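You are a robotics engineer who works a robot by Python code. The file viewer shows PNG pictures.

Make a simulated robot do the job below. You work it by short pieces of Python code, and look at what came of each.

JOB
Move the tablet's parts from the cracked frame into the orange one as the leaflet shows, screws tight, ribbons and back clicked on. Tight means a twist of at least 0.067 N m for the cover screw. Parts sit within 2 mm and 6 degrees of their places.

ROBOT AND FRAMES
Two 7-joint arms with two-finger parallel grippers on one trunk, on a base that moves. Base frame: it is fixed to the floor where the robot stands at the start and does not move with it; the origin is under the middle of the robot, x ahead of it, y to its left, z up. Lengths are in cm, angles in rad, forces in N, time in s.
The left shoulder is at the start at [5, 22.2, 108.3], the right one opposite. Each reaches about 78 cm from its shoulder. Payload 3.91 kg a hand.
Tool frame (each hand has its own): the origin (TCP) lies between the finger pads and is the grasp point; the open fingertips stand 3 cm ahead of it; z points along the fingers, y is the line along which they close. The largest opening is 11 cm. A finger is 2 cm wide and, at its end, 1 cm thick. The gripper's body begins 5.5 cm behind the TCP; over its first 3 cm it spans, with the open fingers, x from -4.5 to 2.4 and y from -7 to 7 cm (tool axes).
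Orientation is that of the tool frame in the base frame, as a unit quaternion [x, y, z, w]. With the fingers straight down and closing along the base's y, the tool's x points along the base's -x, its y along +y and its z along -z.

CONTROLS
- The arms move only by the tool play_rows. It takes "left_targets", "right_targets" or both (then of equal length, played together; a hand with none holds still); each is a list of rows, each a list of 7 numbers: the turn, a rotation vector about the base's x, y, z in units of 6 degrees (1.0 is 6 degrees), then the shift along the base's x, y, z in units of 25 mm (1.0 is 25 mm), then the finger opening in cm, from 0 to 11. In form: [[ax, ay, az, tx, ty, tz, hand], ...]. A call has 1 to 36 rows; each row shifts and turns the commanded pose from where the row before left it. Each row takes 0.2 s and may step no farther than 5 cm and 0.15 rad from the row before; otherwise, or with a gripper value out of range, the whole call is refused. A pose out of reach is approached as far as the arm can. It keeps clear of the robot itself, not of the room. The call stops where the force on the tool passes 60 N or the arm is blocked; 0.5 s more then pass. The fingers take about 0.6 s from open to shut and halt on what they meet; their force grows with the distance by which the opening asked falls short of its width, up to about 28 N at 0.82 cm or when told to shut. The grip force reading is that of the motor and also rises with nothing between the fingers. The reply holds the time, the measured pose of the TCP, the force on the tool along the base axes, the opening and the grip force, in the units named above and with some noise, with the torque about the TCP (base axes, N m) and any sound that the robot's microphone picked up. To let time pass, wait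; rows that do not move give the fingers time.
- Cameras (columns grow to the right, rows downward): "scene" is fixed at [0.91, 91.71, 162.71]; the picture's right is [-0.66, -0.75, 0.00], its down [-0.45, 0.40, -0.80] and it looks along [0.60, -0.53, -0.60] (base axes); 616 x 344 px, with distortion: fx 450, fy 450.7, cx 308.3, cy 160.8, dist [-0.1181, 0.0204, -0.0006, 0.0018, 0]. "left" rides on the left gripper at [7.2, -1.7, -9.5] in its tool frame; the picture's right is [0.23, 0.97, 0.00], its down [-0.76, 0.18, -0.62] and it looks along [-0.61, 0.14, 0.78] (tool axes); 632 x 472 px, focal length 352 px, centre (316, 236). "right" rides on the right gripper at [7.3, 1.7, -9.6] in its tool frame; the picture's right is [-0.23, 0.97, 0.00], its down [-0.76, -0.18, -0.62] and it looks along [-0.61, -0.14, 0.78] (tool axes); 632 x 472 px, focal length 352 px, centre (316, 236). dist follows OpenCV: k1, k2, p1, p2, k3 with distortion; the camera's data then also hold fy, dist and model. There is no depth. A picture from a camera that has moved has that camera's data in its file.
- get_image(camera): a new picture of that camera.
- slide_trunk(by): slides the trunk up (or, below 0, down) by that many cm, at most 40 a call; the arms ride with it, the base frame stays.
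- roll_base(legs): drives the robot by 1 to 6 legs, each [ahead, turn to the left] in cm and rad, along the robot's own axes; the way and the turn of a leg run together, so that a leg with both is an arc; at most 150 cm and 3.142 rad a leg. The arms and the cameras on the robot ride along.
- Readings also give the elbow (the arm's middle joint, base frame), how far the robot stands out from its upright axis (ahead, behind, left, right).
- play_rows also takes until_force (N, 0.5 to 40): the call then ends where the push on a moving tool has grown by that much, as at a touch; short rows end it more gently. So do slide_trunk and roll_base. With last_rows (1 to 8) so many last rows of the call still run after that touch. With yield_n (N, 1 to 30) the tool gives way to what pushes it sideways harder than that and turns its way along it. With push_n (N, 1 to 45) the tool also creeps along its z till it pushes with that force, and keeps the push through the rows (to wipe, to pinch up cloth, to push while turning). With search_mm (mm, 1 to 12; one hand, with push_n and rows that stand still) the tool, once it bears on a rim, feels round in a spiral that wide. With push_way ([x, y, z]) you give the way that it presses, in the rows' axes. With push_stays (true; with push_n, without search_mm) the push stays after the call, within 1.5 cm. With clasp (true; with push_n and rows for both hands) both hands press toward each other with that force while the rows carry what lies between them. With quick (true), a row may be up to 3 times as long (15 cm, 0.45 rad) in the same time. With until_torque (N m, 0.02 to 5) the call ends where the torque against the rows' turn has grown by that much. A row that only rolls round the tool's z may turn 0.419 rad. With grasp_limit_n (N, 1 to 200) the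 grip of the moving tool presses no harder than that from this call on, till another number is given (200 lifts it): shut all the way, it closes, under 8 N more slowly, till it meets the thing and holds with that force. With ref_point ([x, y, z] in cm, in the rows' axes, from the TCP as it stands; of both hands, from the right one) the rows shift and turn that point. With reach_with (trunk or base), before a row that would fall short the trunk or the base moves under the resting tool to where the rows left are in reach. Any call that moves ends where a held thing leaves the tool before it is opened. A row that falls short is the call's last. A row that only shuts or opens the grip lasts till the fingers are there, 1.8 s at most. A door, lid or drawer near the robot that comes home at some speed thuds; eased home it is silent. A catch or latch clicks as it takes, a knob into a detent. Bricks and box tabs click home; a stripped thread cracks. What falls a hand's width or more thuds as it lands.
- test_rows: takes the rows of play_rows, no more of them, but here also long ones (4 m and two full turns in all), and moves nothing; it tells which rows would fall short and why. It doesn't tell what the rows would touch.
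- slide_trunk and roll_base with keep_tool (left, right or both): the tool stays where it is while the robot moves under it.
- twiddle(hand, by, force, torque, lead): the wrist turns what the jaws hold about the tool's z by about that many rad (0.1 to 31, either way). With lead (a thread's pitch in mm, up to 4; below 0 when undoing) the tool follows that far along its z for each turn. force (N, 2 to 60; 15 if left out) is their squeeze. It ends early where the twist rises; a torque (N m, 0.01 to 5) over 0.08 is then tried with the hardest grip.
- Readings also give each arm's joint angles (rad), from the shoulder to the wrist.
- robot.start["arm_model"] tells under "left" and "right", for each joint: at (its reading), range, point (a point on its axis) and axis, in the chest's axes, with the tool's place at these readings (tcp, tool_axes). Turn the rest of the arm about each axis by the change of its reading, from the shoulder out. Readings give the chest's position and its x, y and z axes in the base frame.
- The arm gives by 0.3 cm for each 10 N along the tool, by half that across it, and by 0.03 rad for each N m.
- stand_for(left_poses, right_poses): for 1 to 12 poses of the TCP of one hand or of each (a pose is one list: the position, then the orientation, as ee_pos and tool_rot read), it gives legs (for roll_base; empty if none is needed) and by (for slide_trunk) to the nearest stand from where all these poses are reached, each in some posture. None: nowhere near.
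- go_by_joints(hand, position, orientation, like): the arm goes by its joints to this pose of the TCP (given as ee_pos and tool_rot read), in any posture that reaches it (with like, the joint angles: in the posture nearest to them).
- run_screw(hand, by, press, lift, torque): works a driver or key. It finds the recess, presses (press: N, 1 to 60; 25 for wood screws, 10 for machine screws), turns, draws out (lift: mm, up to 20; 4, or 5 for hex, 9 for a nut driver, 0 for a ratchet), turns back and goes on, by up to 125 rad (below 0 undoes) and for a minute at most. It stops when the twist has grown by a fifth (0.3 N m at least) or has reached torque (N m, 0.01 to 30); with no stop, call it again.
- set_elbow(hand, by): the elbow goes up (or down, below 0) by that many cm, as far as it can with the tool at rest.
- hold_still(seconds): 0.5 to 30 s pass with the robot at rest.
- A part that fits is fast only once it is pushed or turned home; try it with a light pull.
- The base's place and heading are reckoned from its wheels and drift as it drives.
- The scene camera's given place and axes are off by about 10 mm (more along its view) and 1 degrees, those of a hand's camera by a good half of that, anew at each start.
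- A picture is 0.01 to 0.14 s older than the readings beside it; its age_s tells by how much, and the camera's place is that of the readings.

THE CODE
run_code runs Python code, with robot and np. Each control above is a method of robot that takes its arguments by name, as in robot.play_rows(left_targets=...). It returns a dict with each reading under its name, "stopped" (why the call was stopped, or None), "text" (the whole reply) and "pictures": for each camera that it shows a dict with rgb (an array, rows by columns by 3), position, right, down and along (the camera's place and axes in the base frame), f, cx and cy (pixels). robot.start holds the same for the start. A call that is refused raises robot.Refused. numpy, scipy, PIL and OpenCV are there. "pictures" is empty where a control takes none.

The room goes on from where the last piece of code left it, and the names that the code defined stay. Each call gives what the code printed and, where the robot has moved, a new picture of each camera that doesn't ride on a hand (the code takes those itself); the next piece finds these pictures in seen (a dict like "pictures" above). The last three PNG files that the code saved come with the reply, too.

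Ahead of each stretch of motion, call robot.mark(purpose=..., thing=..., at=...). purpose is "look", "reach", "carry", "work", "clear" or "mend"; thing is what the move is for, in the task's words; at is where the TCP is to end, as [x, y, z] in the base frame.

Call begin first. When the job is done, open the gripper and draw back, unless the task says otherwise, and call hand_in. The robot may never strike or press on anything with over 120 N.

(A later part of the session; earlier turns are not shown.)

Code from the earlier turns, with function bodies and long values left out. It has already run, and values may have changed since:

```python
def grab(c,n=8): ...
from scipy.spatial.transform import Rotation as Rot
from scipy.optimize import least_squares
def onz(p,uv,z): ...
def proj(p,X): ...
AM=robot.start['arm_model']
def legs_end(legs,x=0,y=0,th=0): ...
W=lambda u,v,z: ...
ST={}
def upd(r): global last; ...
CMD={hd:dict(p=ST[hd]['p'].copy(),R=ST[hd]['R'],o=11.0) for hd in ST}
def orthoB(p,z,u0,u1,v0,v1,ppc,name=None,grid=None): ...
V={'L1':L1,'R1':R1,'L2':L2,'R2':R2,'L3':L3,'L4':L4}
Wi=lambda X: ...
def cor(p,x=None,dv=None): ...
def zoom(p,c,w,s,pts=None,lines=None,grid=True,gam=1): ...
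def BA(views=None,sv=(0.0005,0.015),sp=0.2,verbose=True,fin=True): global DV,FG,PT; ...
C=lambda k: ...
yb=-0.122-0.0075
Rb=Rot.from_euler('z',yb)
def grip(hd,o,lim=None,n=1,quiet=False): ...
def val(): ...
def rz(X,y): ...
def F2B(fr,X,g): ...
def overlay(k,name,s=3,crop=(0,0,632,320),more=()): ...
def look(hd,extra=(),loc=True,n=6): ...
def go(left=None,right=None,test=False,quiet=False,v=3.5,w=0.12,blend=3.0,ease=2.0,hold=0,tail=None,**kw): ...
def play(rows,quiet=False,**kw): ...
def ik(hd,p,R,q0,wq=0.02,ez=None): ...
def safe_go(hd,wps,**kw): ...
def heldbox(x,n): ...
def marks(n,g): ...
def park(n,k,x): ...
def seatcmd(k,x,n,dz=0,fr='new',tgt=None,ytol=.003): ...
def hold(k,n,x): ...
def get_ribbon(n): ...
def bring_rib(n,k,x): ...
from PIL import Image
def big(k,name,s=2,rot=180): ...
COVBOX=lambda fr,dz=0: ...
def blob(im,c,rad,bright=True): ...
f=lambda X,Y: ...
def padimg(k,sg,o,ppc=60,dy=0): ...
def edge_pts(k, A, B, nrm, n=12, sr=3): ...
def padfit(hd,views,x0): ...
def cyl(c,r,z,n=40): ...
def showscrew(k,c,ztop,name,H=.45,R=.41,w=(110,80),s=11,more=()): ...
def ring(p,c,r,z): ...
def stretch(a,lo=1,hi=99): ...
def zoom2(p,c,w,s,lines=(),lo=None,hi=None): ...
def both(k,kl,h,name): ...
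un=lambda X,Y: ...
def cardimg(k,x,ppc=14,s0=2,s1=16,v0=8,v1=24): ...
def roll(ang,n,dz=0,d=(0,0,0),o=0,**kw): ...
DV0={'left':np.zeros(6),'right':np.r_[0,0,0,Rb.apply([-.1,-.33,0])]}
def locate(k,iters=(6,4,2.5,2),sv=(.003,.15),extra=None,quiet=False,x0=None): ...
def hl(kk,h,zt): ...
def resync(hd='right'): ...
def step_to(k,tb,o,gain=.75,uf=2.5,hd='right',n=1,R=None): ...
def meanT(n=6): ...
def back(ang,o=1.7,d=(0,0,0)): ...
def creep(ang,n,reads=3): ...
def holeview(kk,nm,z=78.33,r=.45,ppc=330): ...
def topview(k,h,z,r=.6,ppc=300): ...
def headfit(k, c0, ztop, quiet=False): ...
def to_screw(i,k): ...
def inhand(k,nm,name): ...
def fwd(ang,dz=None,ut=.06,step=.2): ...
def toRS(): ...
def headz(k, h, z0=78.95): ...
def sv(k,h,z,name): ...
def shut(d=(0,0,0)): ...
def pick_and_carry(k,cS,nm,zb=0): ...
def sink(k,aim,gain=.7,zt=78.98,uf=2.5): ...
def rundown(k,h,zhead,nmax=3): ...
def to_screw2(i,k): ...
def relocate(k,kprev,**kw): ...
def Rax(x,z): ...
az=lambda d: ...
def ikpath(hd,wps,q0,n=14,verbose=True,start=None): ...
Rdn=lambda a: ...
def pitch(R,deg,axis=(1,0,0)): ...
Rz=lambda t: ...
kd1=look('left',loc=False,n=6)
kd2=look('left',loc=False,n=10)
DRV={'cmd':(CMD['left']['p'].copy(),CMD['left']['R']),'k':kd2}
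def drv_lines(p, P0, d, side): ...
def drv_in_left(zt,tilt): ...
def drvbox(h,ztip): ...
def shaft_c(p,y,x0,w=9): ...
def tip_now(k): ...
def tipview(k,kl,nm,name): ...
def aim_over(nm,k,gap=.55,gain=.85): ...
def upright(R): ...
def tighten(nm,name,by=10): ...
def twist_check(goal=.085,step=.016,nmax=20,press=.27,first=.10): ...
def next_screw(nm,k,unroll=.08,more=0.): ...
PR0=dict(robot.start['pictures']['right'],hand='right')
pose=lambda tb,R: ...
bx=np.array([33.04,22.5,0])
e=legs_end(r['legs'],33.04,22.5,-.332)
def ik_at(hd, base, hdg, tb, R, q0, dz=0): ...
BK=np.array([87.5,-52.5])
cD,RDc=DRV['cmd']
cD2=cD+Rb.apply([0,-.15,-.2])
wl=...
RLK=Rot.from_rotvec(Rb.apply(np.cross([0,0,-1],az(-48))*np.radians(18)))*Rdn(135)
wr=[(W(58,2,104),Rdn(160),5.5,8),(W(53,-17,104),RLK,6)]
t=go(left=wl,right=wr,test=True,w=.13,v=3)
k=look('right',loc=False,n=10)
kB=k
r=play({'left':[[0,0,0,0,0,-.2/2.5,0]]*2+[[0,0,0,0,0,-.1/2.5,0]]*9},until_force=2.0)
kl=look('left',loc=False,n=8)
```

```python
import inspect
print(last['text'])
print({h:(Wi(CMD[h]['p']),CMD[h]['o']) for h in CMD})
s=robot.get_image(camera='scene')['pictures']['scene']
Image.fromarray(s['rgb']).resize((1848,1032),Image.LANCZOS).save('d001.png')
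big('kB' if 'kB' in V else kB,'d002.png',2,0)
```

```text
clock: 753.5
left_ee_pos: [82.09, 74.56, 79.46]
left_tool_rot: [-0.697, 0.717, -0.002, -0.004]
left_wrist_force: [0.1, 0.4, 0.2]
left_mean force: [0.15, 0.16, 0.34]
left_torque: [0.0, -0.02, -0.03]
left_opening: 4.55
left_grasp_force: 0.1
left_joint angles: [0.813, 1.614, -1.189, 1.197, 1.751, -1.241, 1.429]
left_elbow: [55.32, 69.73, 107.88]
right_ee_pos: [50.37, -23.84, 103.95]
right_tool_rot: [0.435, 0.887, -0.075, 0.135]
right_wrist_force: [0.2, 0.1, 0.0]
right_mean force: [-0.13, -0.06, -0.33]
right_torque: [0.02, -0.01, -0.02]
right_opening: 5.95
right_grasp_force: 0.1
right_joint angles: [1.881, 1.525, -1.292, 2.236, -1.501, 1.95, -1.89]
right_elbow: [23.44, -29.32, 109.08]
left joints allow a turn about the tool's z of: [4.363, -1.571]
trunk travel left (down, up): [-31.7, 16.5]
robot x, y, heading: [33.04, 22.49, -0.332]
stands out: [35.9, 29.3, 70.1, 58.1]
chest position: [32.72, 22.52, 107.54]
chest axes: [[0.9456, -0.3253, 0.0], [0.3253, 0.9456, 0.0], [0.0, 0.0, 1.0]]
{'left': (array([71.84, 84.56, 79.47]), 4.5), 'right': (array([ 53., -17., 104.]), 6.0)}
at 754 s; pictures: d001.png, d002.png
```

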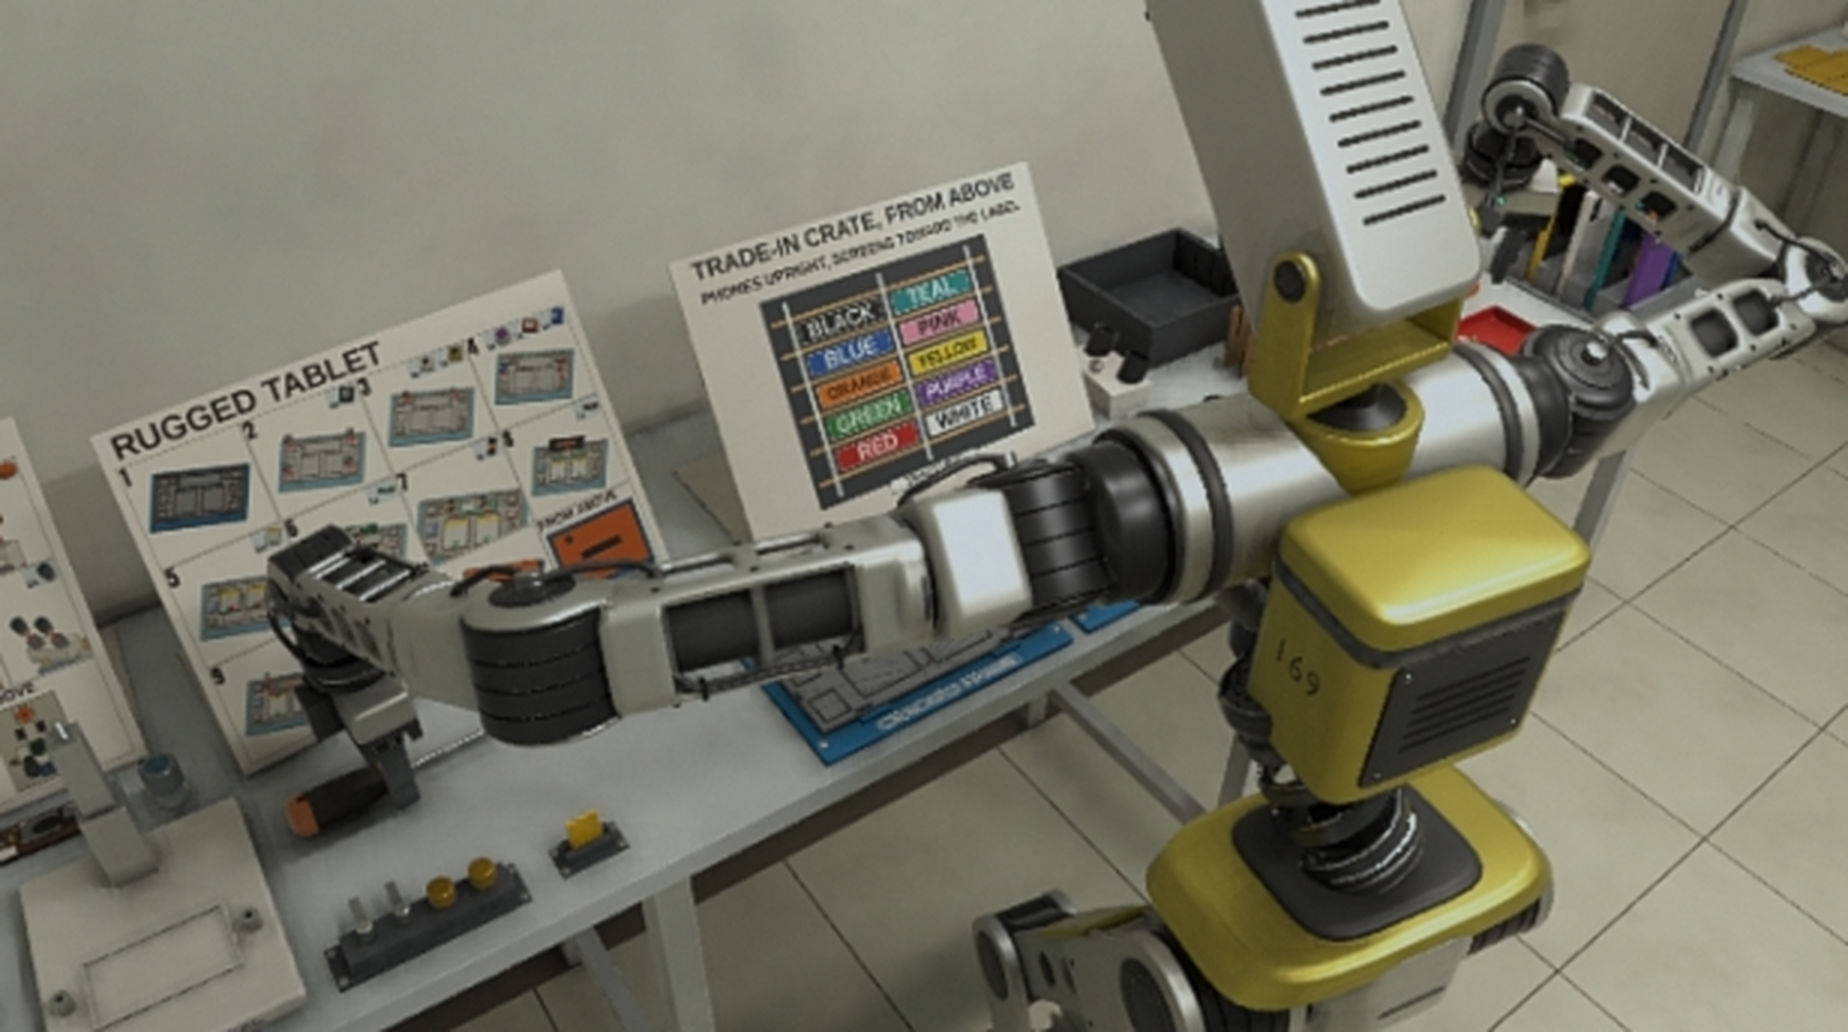

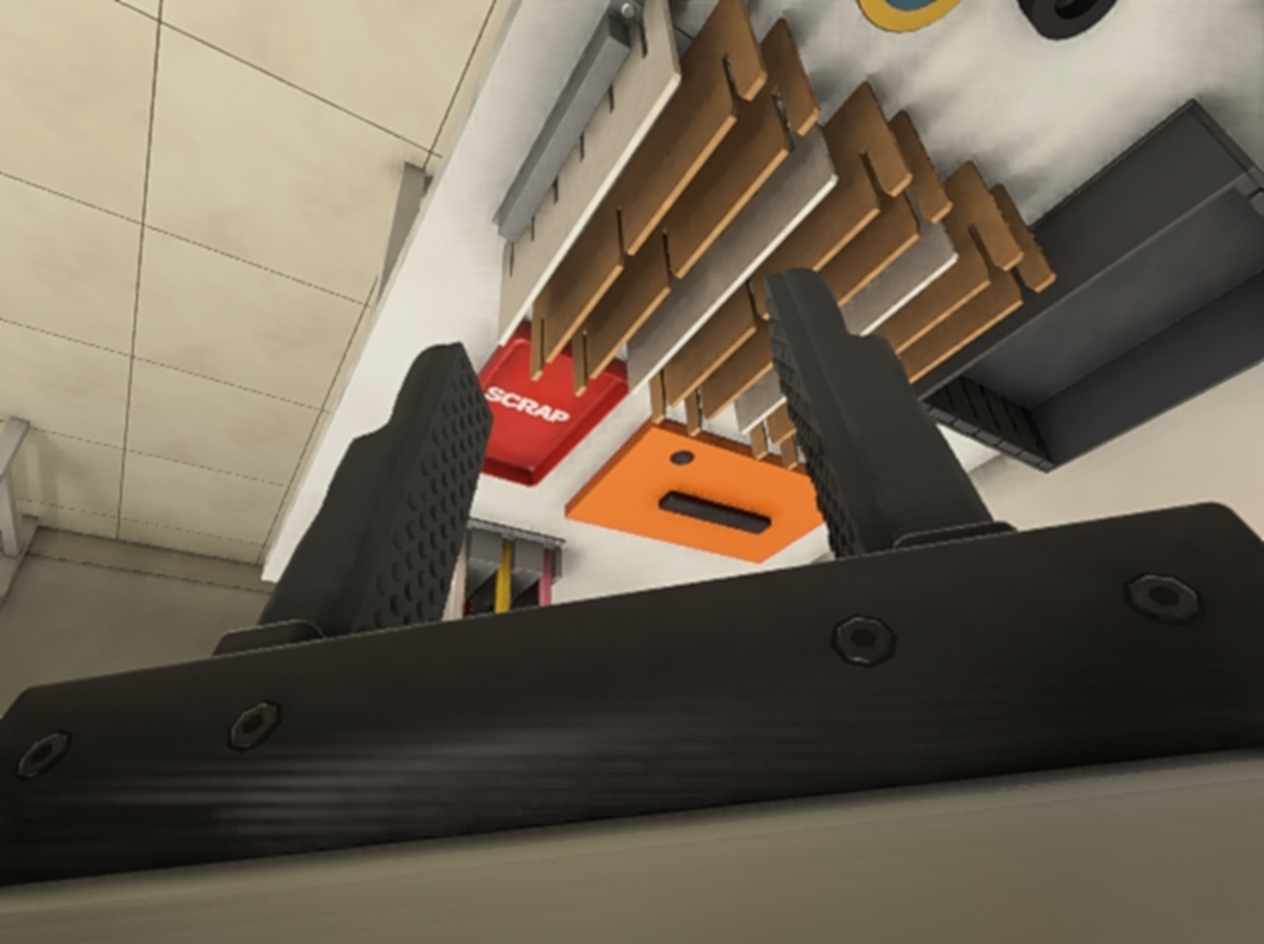

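```python
print(np.array(AM['right']['range']).round(2).tolist());print(np.array(AM['left']['range']).round(2).tolist());print(bx)
def tf(base,hdg,tb,R):
    th=np.radians(hdg)+yb;Rn=Rot.from_euler('z',-.332-th);B=W(base[0],base[1],0)
    return bx+Rn.apply(Rb.apply(tb)-B),Rn*R
rg=np.array(AM['right']['range'])
def chain(base,hdg,poses,q0,hd='right'):
    rg=np.array(AM[hd]['range']);q=q0.copy();out=[]
    for tb,R in poses:
        p,R2=tf(base,hdg,tb,R);q,e=ik(hd,p,R2,q);out.append((q,e,np.minimum(q-rg[:,0],rg[:,1]-q).min()))
    return out
poses=[((75,-45,98),Rdn(165)),((86.8,-52.1,88),Rdn(181)),((86.8,-52.1,80.5),Rdn(181)),((86.8,-52.1,95),Rdn(181)),((76,-25,96),Rdn(140)),((66,0,92),Rdn(100)),((64.7,12.5,82),Rdn(90)),((71,22.5,82),Rdn(90)),((58,22.5,82),Rdn(90)),((58,2.5,82),Rdn(90))]
for base in [(22,-14),(22,-20),(23,-26)]:
    for hdg in [35,50,65,80]:
        o=chain(base,hdg,poses,ST['right']['q'])
        print(base,hdg,'err',[round(x[1],1) for x in o],'marg',[round(x[2],2) for x in o]);print('      grasp',o[2][0].round(2),'place',o[6][0].round(2))
```

```text
[[-1.15, 2.97], [-0.4, 2.57], [-2.57, 2.57], [0.03, 2.51], [-2.86, 2.86], [-2.01, 2.01], [-3.0, 3.0]]
[[-1.15, 2.97], [-0.4, 2.57], [-2.57, 2.57], [0.03, 2.51], [-2.86, 2.86], [-2.01, 2.01], [-3.0, 3.0]]
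[33.04 22.5   0.  ]
(22, -14) 35 err [np.float64(0.0), np.float64(1.5), np.float64(1.7), np.float64(1.7), np.float64(0.0), np.float64(0.0), np.float64(13.1), np.float64(21.5), np.float64(22.0), np.float64(6.1)] marg [np.float64(0.07), np.float64(0.01), np.float64(0.01), np.float64(0.01), np.float64(0.51), np.float64(0.01), np.float64(0.01), np.float64(0.01), np.float64(0.01), np.float64(0.01)]
      grasp [ 0.14  1.5  -0.32  1.08 -1.57  1.36 -2.99] place [-1.14  2.56  0.95  1.84 -1.32  0.93  0.14]
(22, -14) 50 err [np.float64(0.0), np.float64(2.9), np.float64(3.0), np.float64(3.2), np.float64(0.0), np.float64(0.0), np.float64(0.0), np.float64(0.0), np.float64(0.0), np.float64(0.0)] marg [np.float64(0.01), np.float64(0.01), np.float64(0.01), np.float64(0.01), np.float64(0.26), np.float64(0.25), np.float64(0.43), np.float64(0.48), np.float64(0.43), np.float64(0.4)]
      grasp [ 1.66  1.98 -1.88  1.21 -1.57  1.32 -2.99] place [ 1.31  0.62 -1.41  1.58 -1.78  1.58  0.25]
(22, -14) 65 err [np.float64(1.6), np.float64(5.6), np.float64(5.5), np.float64(6.0), np.float64(0.0), np.float64(0.0), np.float64(0.0), np.float64(0.0), np.float64(0.0), np.float64(0.0)] marg [np.float64(0.01), np.float64(0.01), np.float64(0.01), np.float64(0.01), np.float64(0.2), np.float64(0.28), np.float64(0.47), np.float64(0.47), np.float64(0.43), np.float64(0.17)]
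      grasp [ 1.56  2.33 -1.86  1.25 -1.57  1.26 -2.99] place [ 1.24  1.04 -1.37  1.86 -1.76  1.53  0.37]
(22, -14) 80 err [np.float64(8.9), np.float64(9.6), np.float64(9.0), np.float64(10.3), np.float64(3.4), np.float64(0.0), np.float64(0.0), np.float64(0.0), np.float64(0.0), np.float64(0.5)] marg [np.float64(0.01), np.float64(0.01), np.float64(0.01), np.float64(0.01), np.float64(0.01), np.float64(0.12), np.float64(0.44), np.float64(0.6), np.float64(0.58), np.float64(0.01)]
      grasp [ 1.45  2.56 -2.    1.18 -1.46  1.11 -2.99] place [ 1.42  1.49 -1.64  2.08 -1.69  1.38  0.43]
(22, -20) 35 err [np.float64(0.0), np.float64(0.0), np.float64(0.0), np.float64(0.0), np.float64(0.0), np.float64(0.0), np.float64(0.0), np.float64(6.9), np.float64(3.2), np.float64(0.0)] marg [np.float64(0.09), np.float64(0.11), np.float64(0.09), np.float64(0.1), np.float64(0.25), np.float64(0.38), np.float64(0.36), np.float64(0.01), np.float64(0.01), np.float64(0.52)]
      grasp [ 1.42  1.48 -1.7   1.13 -1.46  1.31 -2.91] place [ 1.47 -0.05 -1.63  0.84 -1.61  1.46 -0.07]
(22, -20) 50 err [np.float64(0.0), np.float64(0.0), np.float64(0.0), np.float64(0.0), np.float64(0.0), np.float64(0.0), np.float64(0.0), np.float64(1.9), np.float64(0.0), np.float64(0.0)] marg [np.float64(0.01), np.float64(0.04), np.float64(0.03), np.float64(0.03), np.float64(0.19), np.float64(0.35), np.float64(0.54), np.float64(0.1), np.float64(0.37), np.float64(0.53)]
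      grasp [ 1.74  1.92 -1.93  1.23 -1.56  1.36 -2.97] place [ 1.45  0.42 -1.59  1.29 -1.66  1.47  0.18]
(22, -20) 65 err [np.float64(0.2), np.float64(2.0), np.float64(2.1), np.float64(2.2), np.float64(0.0), np.float64(0.0), np.float64(0.0), np.float64(0.0), np.float64(0.0), np.float64(0.0)] marg [np.float64(0.01), np.float64(0.01), np.float64(0.01), np.float64(0.01), np.float64(0.31), np.float64(0.29), np.float64(0.47), np.float64(0.49), np.float64(0.45), np.float64(0.37)]
      grasp [ 1.62  2.3  -1.84  1.28 -1.57  1.33 -2.99] place [ 1.3   0.85 -1.41  1.61 -1.75  1.54  0.32]
(22, -20) 80 err [np.float64(9.4), np.float64(5.9), np.float64(5.5), np.float64(6.3), np.float64(0.0), np.float64(0.0), np.float64(0.0), np.float64(0.0), np.float64(0.0), np.float64(0.0)] marg [np.float64(0.01), np.float64(0.01), np.float64(0.01), np.float64(0.01), np.float64(0.01), np.float64(0.26), np.float64(0.59), np.float64(0.57), np.float64(0.55), np.float64(0.16)]
      grasp [ 1.49  2.56 -1.93  1.24 -1.48  1.2  -2.99] place [ 1.39  1.29 -1.57  1.87 -1.67  1.41  0.41]
(23, -26) 35 err [np.float64(0.0), np.float64(0.0), np.float64(0.0), np.float64(0.0), np.float64(0.0), np.float64(0.0), np.float64(1.2), np.float64(11.0), np.float64(8.1), np.float64(0.0)] marg [np.float64(0.12), np.float64(0.31), np.float64(0.3), np.float64(0.24), np.float64(0.27), np.float64(0.39), np.float64(0.01), np.float64(0.01), np.float64(0.01), np.float64(0.5)]
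      grasp [ 1.42  1.46 -1.68  1.3  -1.52  1.32 -2.71] place [ 1.44 -0.39 -1.57  0.26 -1.65  1.45 -0.3 ]
(23, -26) 50 err [np.float64(0.0), np.float64(0.0), np.float64(0.0), np.float64(0.0), np.float64(0.0), np.float64(0.0), np.float64(0.0), np.float64(6.0), np.float64(2.3), np.float64(13.7)] marg [np.float64(0.01), np.float64(0.25), np.float64(0.24), np.float64(0.16), np.float64(0.22), np.float64(0.38), np.float64(0.55), np.float64(0.1), np.float64(0.02), np.float64(0.01)]
      grasp [ 1.71  1.9  -1.92  1.42 -1.58  1.35 -2.76] place [ 1.47  0.17 -1.62  0.93 -1.61  1.45  0.06]
(23, -26) 65 err [np.float64(0.0), np.float64(0.0), np.float64(0.0), np.float64(0.0), np.float64(0.0), np.float64(0.0), np.float64(0.0), np.float64(1.0), np.float64(0.0), np.float64(0.0)] marg [np.float64(0.01), np.float64(0.11), np.float64(0.09), np.float64(0.1), np.float64(0.19), np.float64(0.31), np.float64(0.51), np.float64(0.1), np.float64(0.5), np.float64(0.48)]
      grasp [ 1.84  2.32 -1.82  1.41 -1.74  1.49 -2.91] place [ 1.4   0.64 -1.51  1.35 -1.7   1.5   0.27]
(23, -26) 80 err [np.float64(9.0), np.float64(2.4), np.float64(1.8), np.float64(2.2), np.float64(0.0), np.float64(0.0), np.float64(0.0), np.float64(0.0), np.float64(0.0), np.float64(0.0)] marg [np.float64(0.01), np.float64(0.01), np.float64(0.01), np.float64(0.01), np.float64(0.14), np.float64(0.33), np.float64(0.54), np.float64(0.53), np.float64(0.51), np.float64(0.35)]
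      grasp [ 1.49  2.56 -1.9   1.32 -1.44  1.22 -2.99] place [ 1.34  1.09 -1.48  1.65 -1.68  1.47  0.38]
at 754 s; pictures: none, as the robot has not moved
```

```python
def Rtilt(azim,tilt):
    # fingers lean by tilt toward bench azimuth azim, camera on the opposite (lower/near) side
    a=np.radians(azim);t=np.radians(tilt);z=np.array([np.sin(t)*np.cos(a),np.sin(t)*np.sin(a),-np.cos(t)]);x=np.array([-np.cos(t)*np.cos(a),-np.cos(t)*np.sin(a),-np.sin(t)])
    return Rb*Rot.from_matrix(np.c_[x,np.cross(z,x),z])
print((Rtilt(0,0)*Rdn(180).inv()).magnitude())
RLT=Rtilt(-75,38)
wpl=[(W(71.8,84.5,87),CMD['left']['R'],4.5,1.5),(W(68,68,94),Rdn(205),5.5),(W(73,26,96),RLT,8)]
ikpath('left',wpl,ST['left']['q'])
go(left=wpl,test=True)
```

```text
1.1102230246251565e-16
   [ 0.89  1.68 -1.07  1.27  1.69 -1.43  1.47] 0.0 tcp [72. 84. 86.] elbow [ 44.  77. 109.]
   [ 0.91  1.74 -1.05  1.42  1.7  -1.45  1.36] 0.0 tcp [71. 82. 88.] elbow [ 43.  77. 110.]
   [ 0.92  1.79 -1.04  1.57  1.7  -1.47  1.23] 0.0 tcp [70. 78. 90.] elbow [ 42.  77. 111.]
   [ 0.94  1.82 -1.01  1.7   1.71 -1.5   1.1 ] 0.0 tcp [70. 75. 91.] elbow [ 41.  77. 112.]
   [ 0.97  1.83 -0.98  1.82  1.71 -1.54  0.98] 0.0 tcp [69. 72. 92.] elbow [ 40.  77. 112.]
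   [ 0.99  1.82 -0.94  1.92  1.72 -1.59  0.85] 0.0 tcp [68. 69. 94.] elbow [ 41.  77. 112.]
   [ 1.02  1.8  -0.91  2.05  1.73 -1.56  0.78] 0.0 tcp [68. 64. 94.] elbow [ 41.  77. 111.]
   [ 1.04  1.72 -0.88  2.16  1.72 -1.5   0.73] 0.0 tcp [69. 59. 94.] elbow [ 43.  77. 110.]
   [ 1.06  1.62 -0.86  2.24  1.69 -1.46  0.68] 0.0 tcp [70. 53. 95.] elbow [ 46.  76. 109.]
   [ 1.08  1.47 -0.85  2.28  1.63 -1.43  0.62] 0.0 tcp [70. 48. 95.] elbow [ 49.  75. 107.]
   [ 1.1   1.31 -0.86  2.28  1.57 -1.41  0.54] 0.0 tcp [71. 42. 95.] elbow [ 53.  73. 105.]
   [ 1.12  1.14 -0.89  2.26  1.5  -1.38  0.42] 0.0 tcp [72. 37. 95.] elbow [ 57.  71. 103.]
   [ 1.15  0.97 -0.92  2.19  1.45 -1.35  0.27] 0.0 tcp [72. 31. 96.] elbow [ 60.  67. 101.]
   [ 1.17  0.81 -0.97  2.09  1.42 -1.31  0.07] 0.0 tcp [73. 26. 96.] elbow [ 63.  63. 100.]
30 rows; every row is in reach
at 754 s; pictures: scene
```

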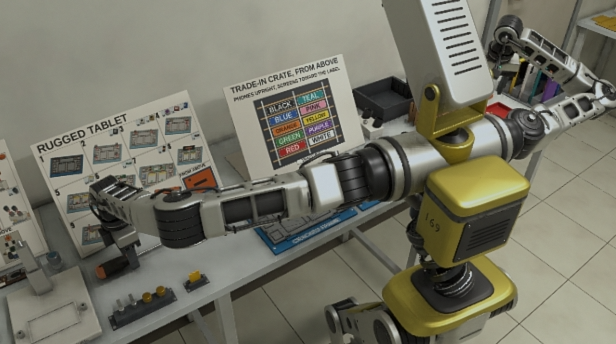

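```python
robot.mark(purpose='clear',thing='screwdriver',at=W(73,26,96).round(1).tolist())
r=safe_go('left',wpl)
print(r['text'])
kL=look('left',loc=False);big(kL,'d003.png',2,180)
```

```text
left read [73.   25.85 96.06] F [-0.1  0.5 -0.1] T [0.02, -0.01, -0.02] open 7.94 gf 0.1 t 759.9
clock: 759.9
left_ee_pos: [75.73, 16.21, 96.06]
left_tool_rot: [0.627, 0.709, -0.211, 0.244]
left_wrist_force: [0.0, 0.5, -0.1]
left_torque: [0.02, -0.01, -0.02]
left_opening: 7.94
left_grasp_force: 0.1
left_joint angles: [1.147, 0.796, -0.965, 2.089, 1.4, -1.309, 0.059]
left_elbow: [70.65, 54.0, 100.31]
right_ee_pos: [50.37, -23.84, 103.95]
right_tool_rot: [0.435, 0.887, -0.075, 0.135]
right_wrist_force: [0.5, -0.5, -0.8]
right_torque: [-0.03, 0.01, 0.0]
right_opening: 5.95
right_grasp_force: 0.0
right_joint angles: [1.861, 1.541, -1.302, 2.251, -1.517, 1.923, -1.89]
right_elbow: [22.87, -29.04, 109.92]
left joints allow a turn about the tool's z of: [2.967, -2.967]
trunk travel left (down, up): [-32.5, 15.7]
robot x, y, heading: [33.04, 22.5, -0.332]
stands out: [48.4, 29.3, 49.4, 58.2]
chest position: [32.78, 22.47, 108.43]
chest axes: [[0.9456, -0.3253, 0.0], [0.3253, 0.9456, 0.0], [0.0, 0.0, 1.0]]
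at 760 s; pictures: scene, d003.png
```

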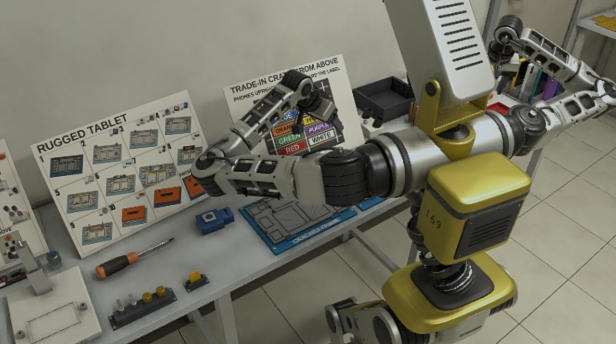

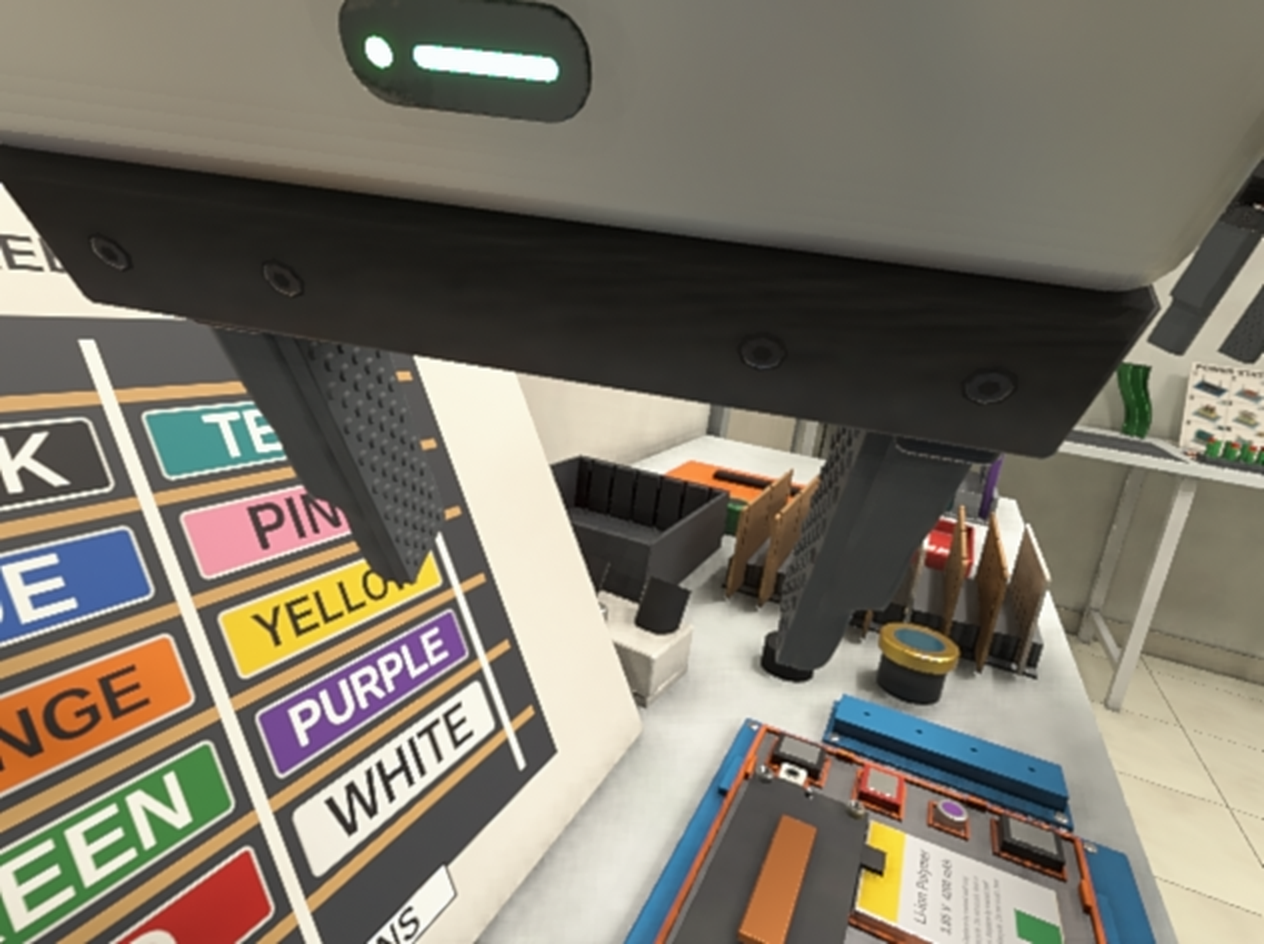

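```python
pL=grab('left',12);V['kL2']=pL
im=Image.fromarray(pL['rgb']).rotate(180).crop((300,200,460,300)).resize((1600,1000),Image.BICUBIC);im.save('d004.png')
ss=np.mean([robot.get_image(camera='scene')['pictures']['scene']['rgb'].astype(float) for i in range(12)],0).astype(np.uint8)
Image.fromarray(ss).crop((30,130,240,270)).resize((1680,1120),Image.BICUBIC).save('d005.png')
print([k for k in V.keys()][:60])
import glob;print(sorted(glob.glob('*leaf*'))[:20])
```

```text
['L1', 'R1', 'L2', 'R2', 'L3', 'L4', 'L5', 'R5', 'R6', 'R7', 'R8', 'L6', 'R9', 'L11', 'L12', 'L13', 'L14', 'L15', 'L16', 'L17', 'L18', 'L19', 'L20', 'L21', 'L22', 'L23', 'L24', 'L25', 'L26', 'L27', 'L28', 'L29', 'L30', 'L31', 'L32', 'L33', 'L34', 'L35', 'L36', 'L37', 'L38', 'L39', 'L40', 'L41', 'L42', 'L43', 'L44', 'L45', 'L46', 'L47', 'L48', 'L49', 'L50', 'L51', 'L52', 'L53', 'L54', 'L55', 'L56', 'L57']
[]
at 760 s; pictures: d004.png, d005.png
```

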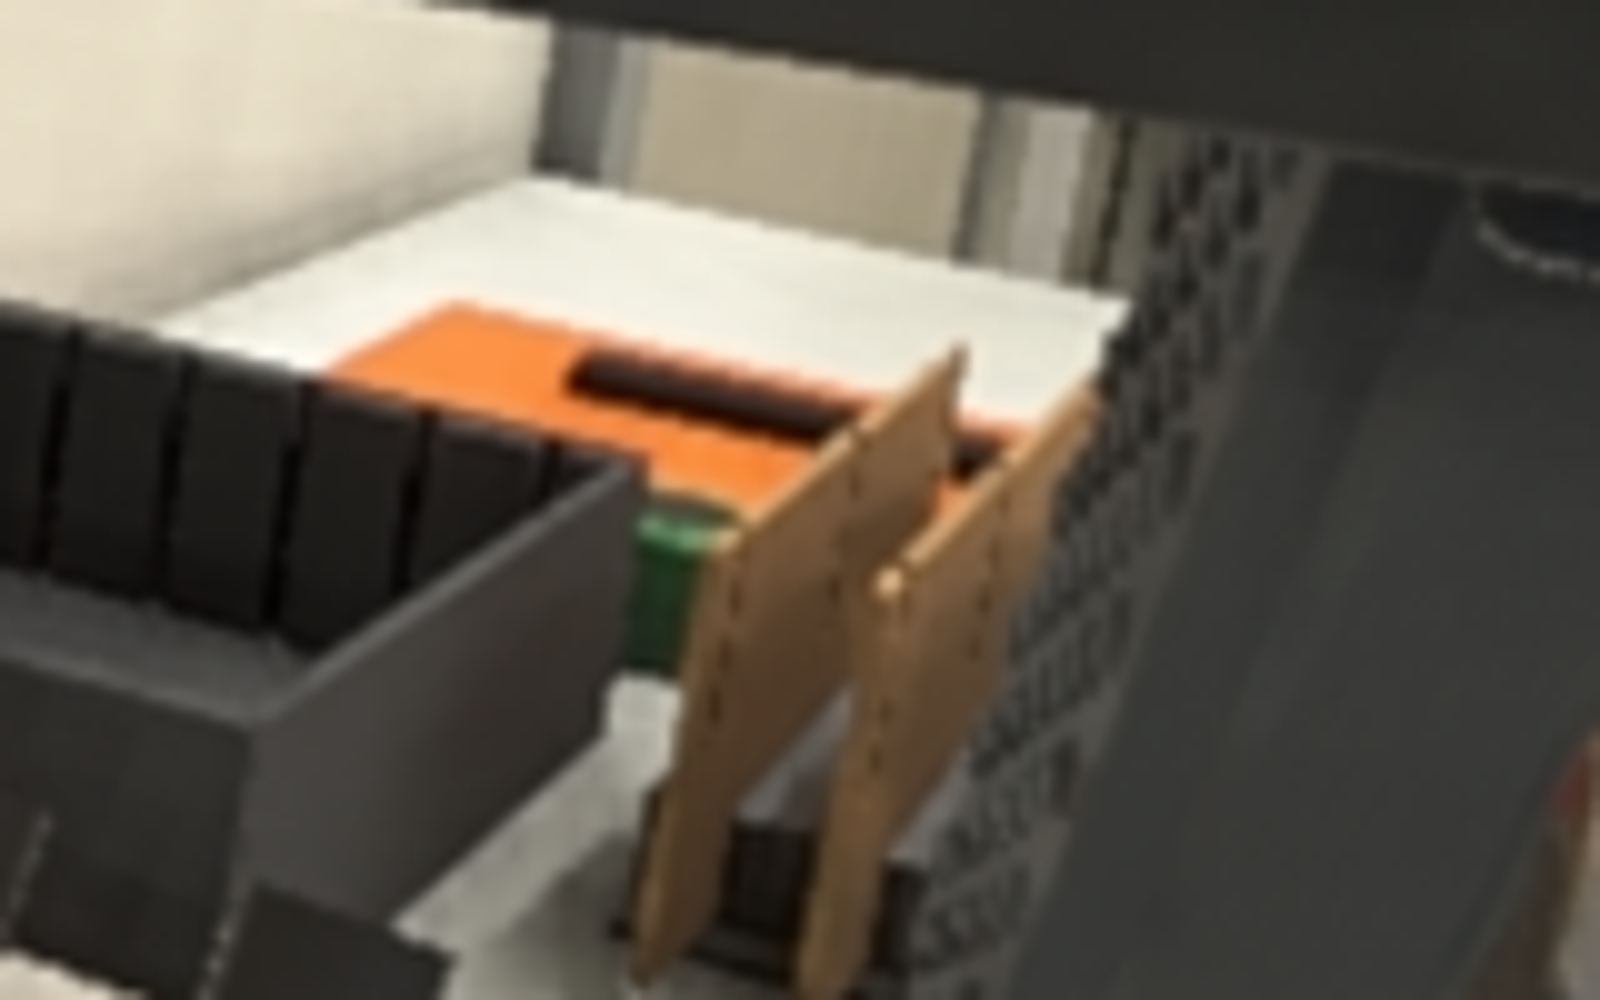

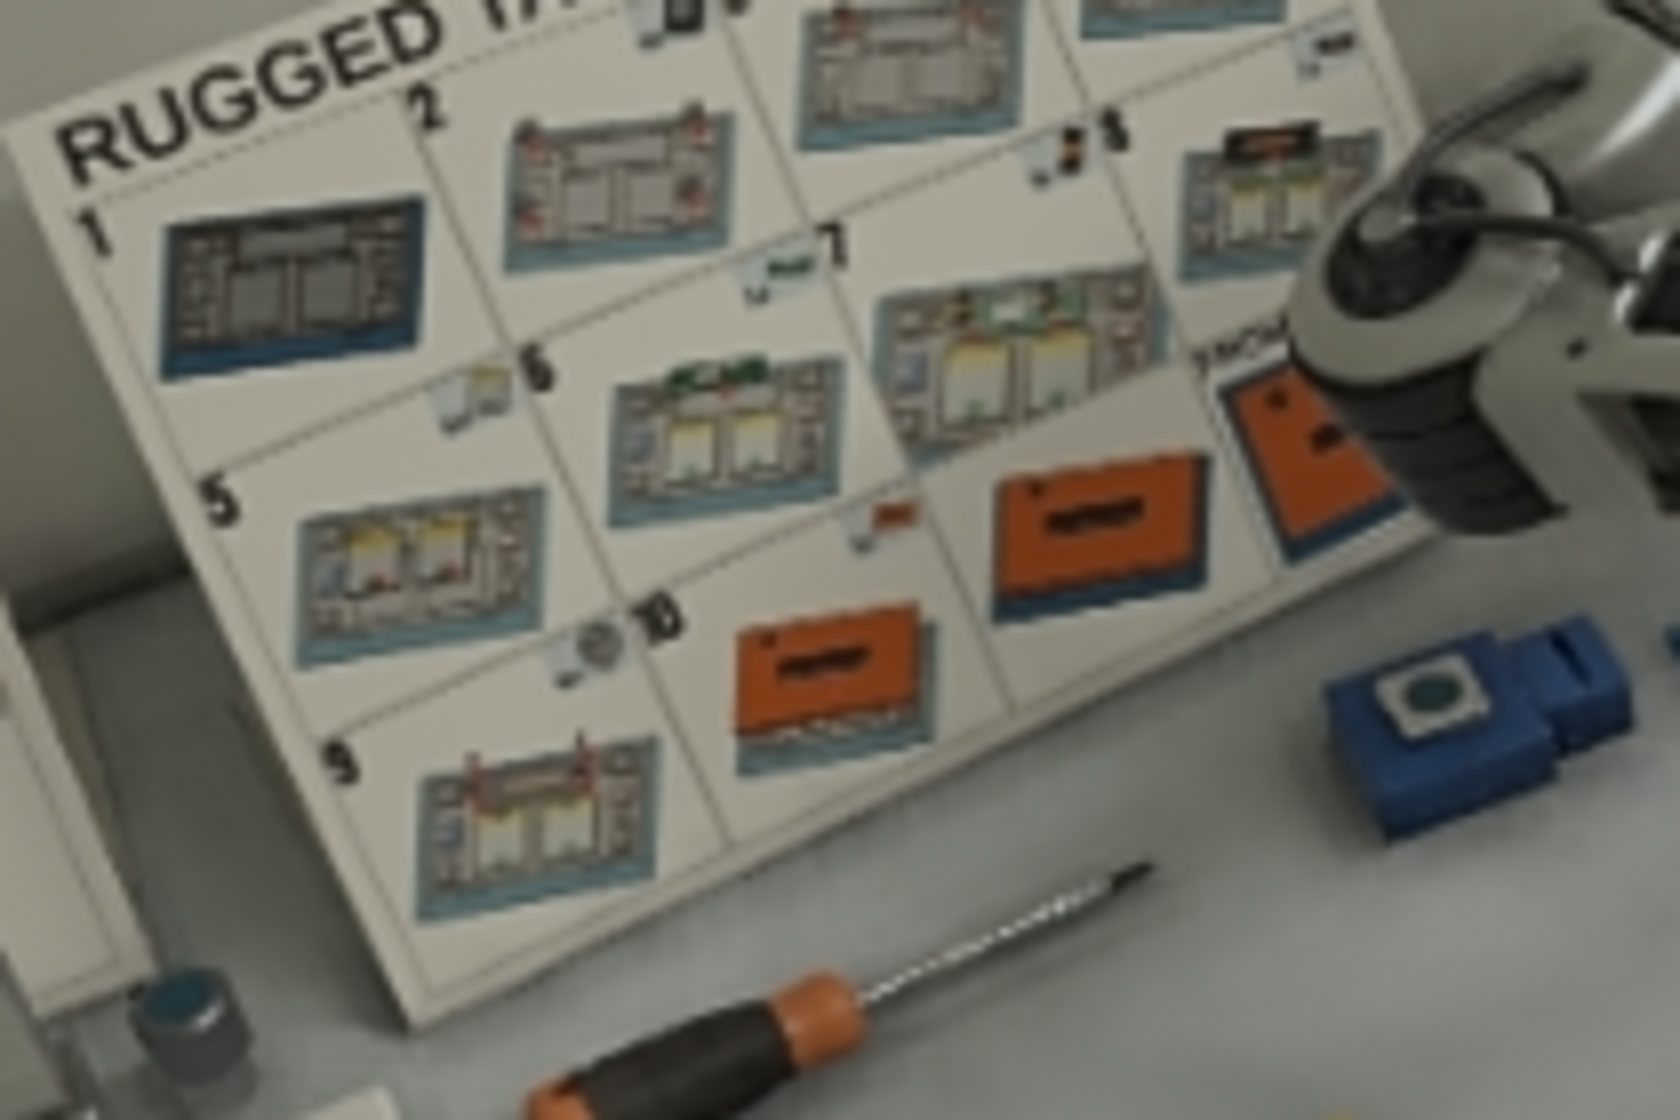

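```python
legs=[[-13.5,1.76],[-45,0.12],[0,-0.665]]
x0=np.r_[Wi(np.array([33.04,22.5,0]))[:2],-.332-yb]
for i in range(1,4):
    e=legs_end(legs[:i],*x0);print(e[:2].round(1),np.degrees(e[2]).round(1))
print(legs_end([legs[0],[-30,.08]],*x0))
robot.mark(purpose='reach',thing='orange back',at=W(86.8,-52.1,80.5).round(1).tolist())
r=robot.roll_base(legs=legs);upd(r);print(r['text'])
```

```text
[20.6 19.2] 89.2
[ 22.7 -25.8] 96.1
[ 22.7 -25.8] 58.0
[ 21.45 -10.81   1.64]
clock: 768.7
left_ee_pos: [39.48, 9.81, 96.18]
left_tool_rot: [0.128, 0.938, -0.04, 0.32]
left_wrist_force: [0.3, 0.6, -0.2]
left_torque: [-0.02, -0.01, 0.0]
left_opening: 7.94
left_grasp_force: 0.0
left_joint angles: [1.143, 0.798, -0.963, 2.091, 1.4, -1.307, 0.061]
left_elbow: [2.28, 19.88, 100.5]
right_ee_pos: [66.78, -29.04, 104.04]
right_tool_rot: [-0.129, 0.979, 0.013, 0.154]
right_wrist_force: [1.1, 0.2, -0.5]
right_torque: [0.01, -0.01, 0.01]
right_opening: 5.95
right_grasp_force: 0.1
right_joint angles: [1.857, 1.541, -1.299, 2.251, -1.517, 1.925, -1.892]
right_elbow: [60.93, -56.22, 109.6]
trunk travel left (down, up): [-32.6, 15.6]
robot x, y, heading: [16.76, -27.48, 0.843]
stands out: [48.4, 29.3, 49.4, 58.2]
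chest position: [17.18, -27.49, 108.43]
chest axes: [[0.6654, 0.7465, -0.0001], [-0.7465, 0.6654, -0.0002], [-0.0001, 0.0002, 1.0]]
at 769 s; pictures: scene
```

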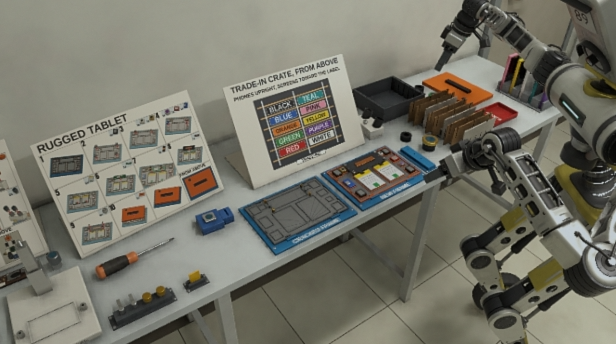

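```python
resync('left');resync('right');CMD['left']['o']=8;CMD['right']['o']=6
bx=np.array([16.76,-27.48,0]);HDG=.843
print(Wi(bx),np.degrees(HDG-yb),{h:Wi(ST[h]['p']) for h in ST})
kL=look('left',loc=False,n=10);kR=look('right',loc=False,n=10);print(kL,kR)
big(kL,'d006.png',2,180);big(kR,'d007.png',2,180)
print(DV0)
```

```text
[ 20.17 -25.09   0.  ] 55.720145576472554 {'left': array([37.88, 14.83, 96.18]), 'right': array([ 69.97, -20.17, 104.04])}
L230 R231
{'left': array([0., 0., 0., 0., 0., 0.]), 'right': array([ 0.  ,  0.  ,  0.  , -0.14, -0.31,  0.  ])}
at 769 s; pictures: d006.png, d007.png
```

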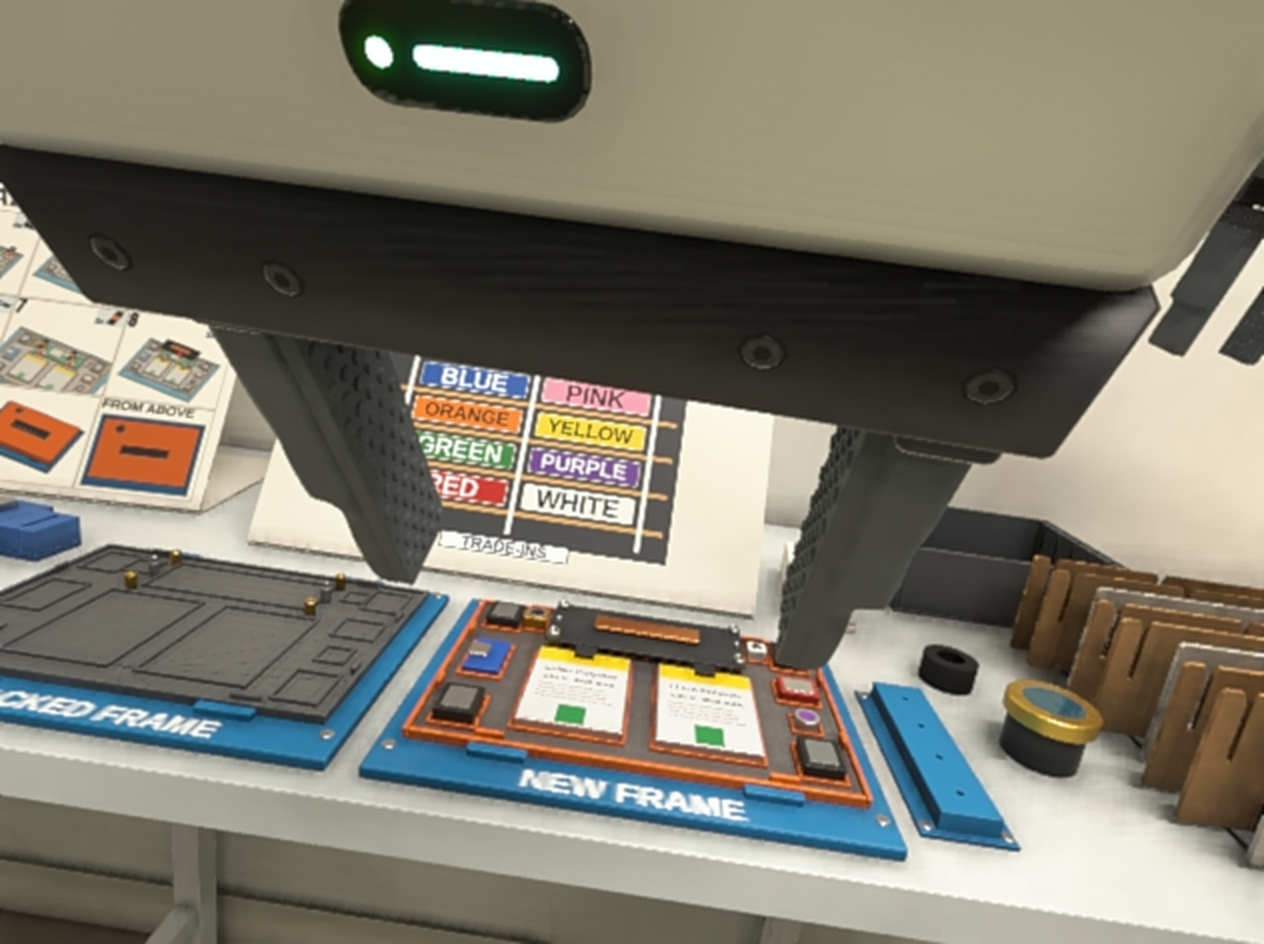

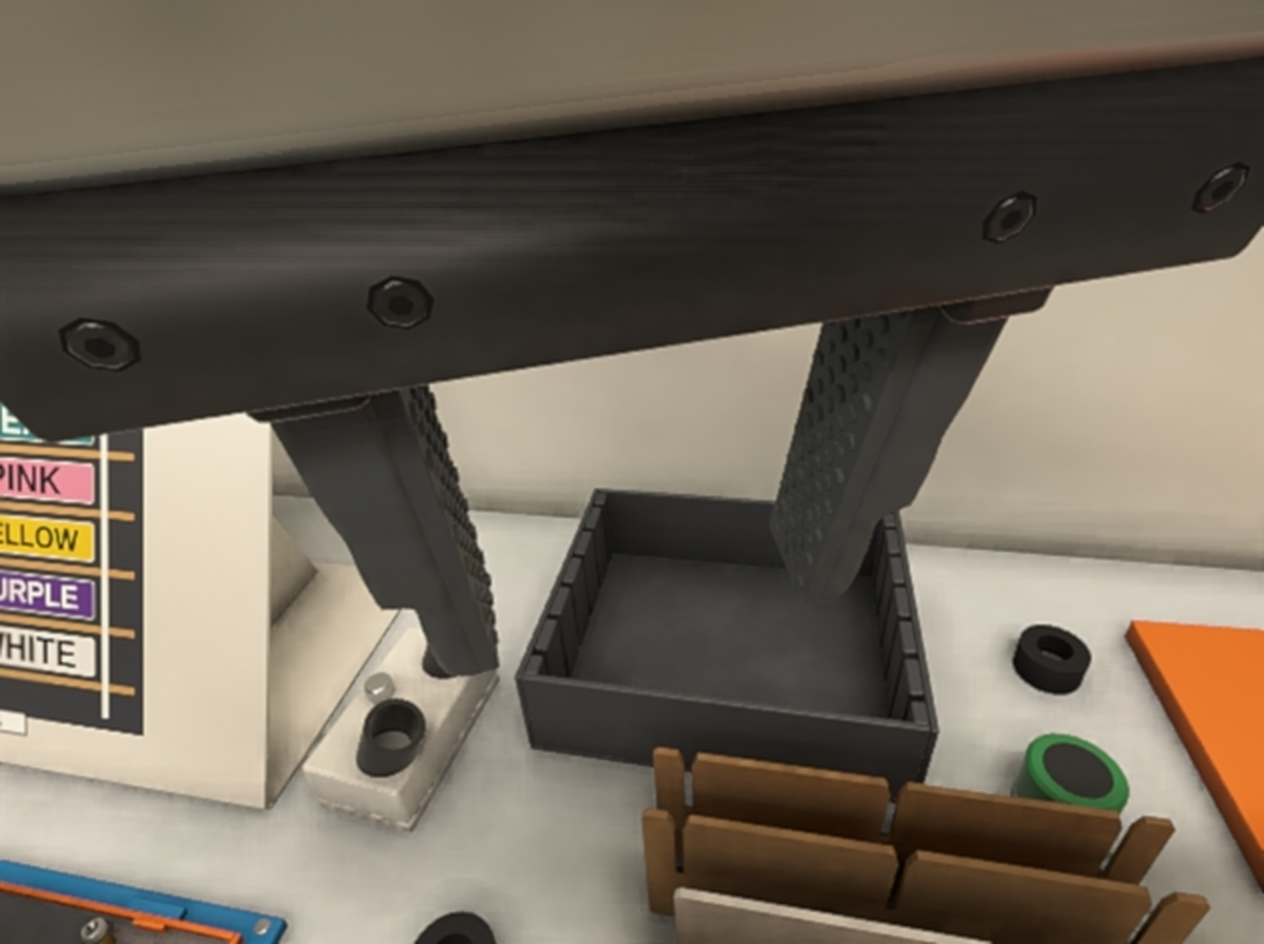

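```python
g=val();print({k:round(float(g[k]),3) for k in ['rvA','rvA2','rvB','rvZ','rvR','newU','newV','newY','oldU','oldV','oldY','zr']})
def unbig(xy,s=2): 
    xy=np.array(xy,float);return np.array([631,471])-((xy+.5)/s-.5)
Xr=[];
for fr,a,sg in [('new','rvA',1),('new','rvA',-1),('new','rvA2',1),('new','rvA2',-1),('old','rvA',-1),('old','rvA2',-1)]:
    X=F2B(fr,np.array([[g[a],sg*g['rvB'],g['rvZ']]]),g);q=proj(cor(V[kL]),Rb.apply(X))[0];print(fr,a,sg,X.round(2),((np.array([631,471])-q+.5)*2-.5).round(0))
```

```text
{'rvA': 8.584, 'rvA2': -8.594, 'rvB': 12.401, 'rvZ': 76.919, 'rvR': 0.339, 'newU': 64.682, 'newV': 12.542, 'newY': 0.004, 'oldU': 64.574, 'oldV': 40.532, 'oldY': 0.004, 'zr': 77.312}
new rvA 1 [[73.22 24.97 76.92]] [471. 596.]
new rvA -1 [[73.31  0.17 76.92]] [800. 641.]
new rvA2 1 [[56.04 24.91 76.92]] [385. 735.]
new rvA2 -1 [[56.13  0.11 76.92]] [868. 801.]
old rvA -1 [[73.21 28.17 76.92]] [429. 590.]
old rvA2 -1 [[56.03 28.1  76.92]] [323. 727.]
at 769 s; pictures: none, as the robot has not moved
```

```python
Xp=np.array([[56.04,24.91,76.92],[56.13,.11,76.92],[56.03,28.1,76.92],[73.21,28.17,76.92]]);up=np.array([unbig(x) for x in [(388,744),(882,821),(327,733),(441,597)]])
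f=lambda x:np.r_[(proj(cor(V[kL],None,x),Rb.apply(Xp))-up).ravel()/.5,x[:2]/.003,x[2]/.05,x[3:5]/3,x[5]/.15]
s=least_squares(f,np.zeros(6));print(s.x.round(4),s.fun.round(1))
DV0_old={k:v.copy() for k,v in DV0.items()}
DV0['left']=s.x.copy()
locate(kL,iters=(4,3,2,1.5),sv=(.006,.6),x0=s.x);print(DV[kL].round(4),Wi(DV[kL][3:]))
def rect(c,su,sv,z,yaw=0,n=40):
    t=np.linspace(-1,1,n);P=np.vstack([np.c_[t*su/2,np.full(n,sg*sv/2)] for sg in (1,-1)]+[np.c_[np.full(n,sg*su/2),t*sv/2] for sg in (1,-1)])
    return rz(np.c_[P,np.full(len(P),z)],yaw)+[c[0],c[1],0]
overlay(kL,'d008.png',5,(160,30,480,200),more=[rect((64.682,12.542),16,24,77.46,.004)])
```

```text
[ 0.   -0.    0.04  0.65 -0.95  0.02] [-0.7  0.6  0.2 -0.7 -0.2 -0.6  0.9  1.2  0.9 -1.   0.7  0.2 -0.3  0.2]
L230 n 1160 med px 0.18 TCP [38.805, 14.855, 96.238] rot [-30.54 -27.47  80.1 ] vs cmd [0.92 0.03 0.06] vs pic [0.91 0.07 0.09]
[-0.    0.    0.02  0.84 -0.34  0.06] [ 0.88 -0.23  0.06]
at 769 s; pictures: d008.png
```

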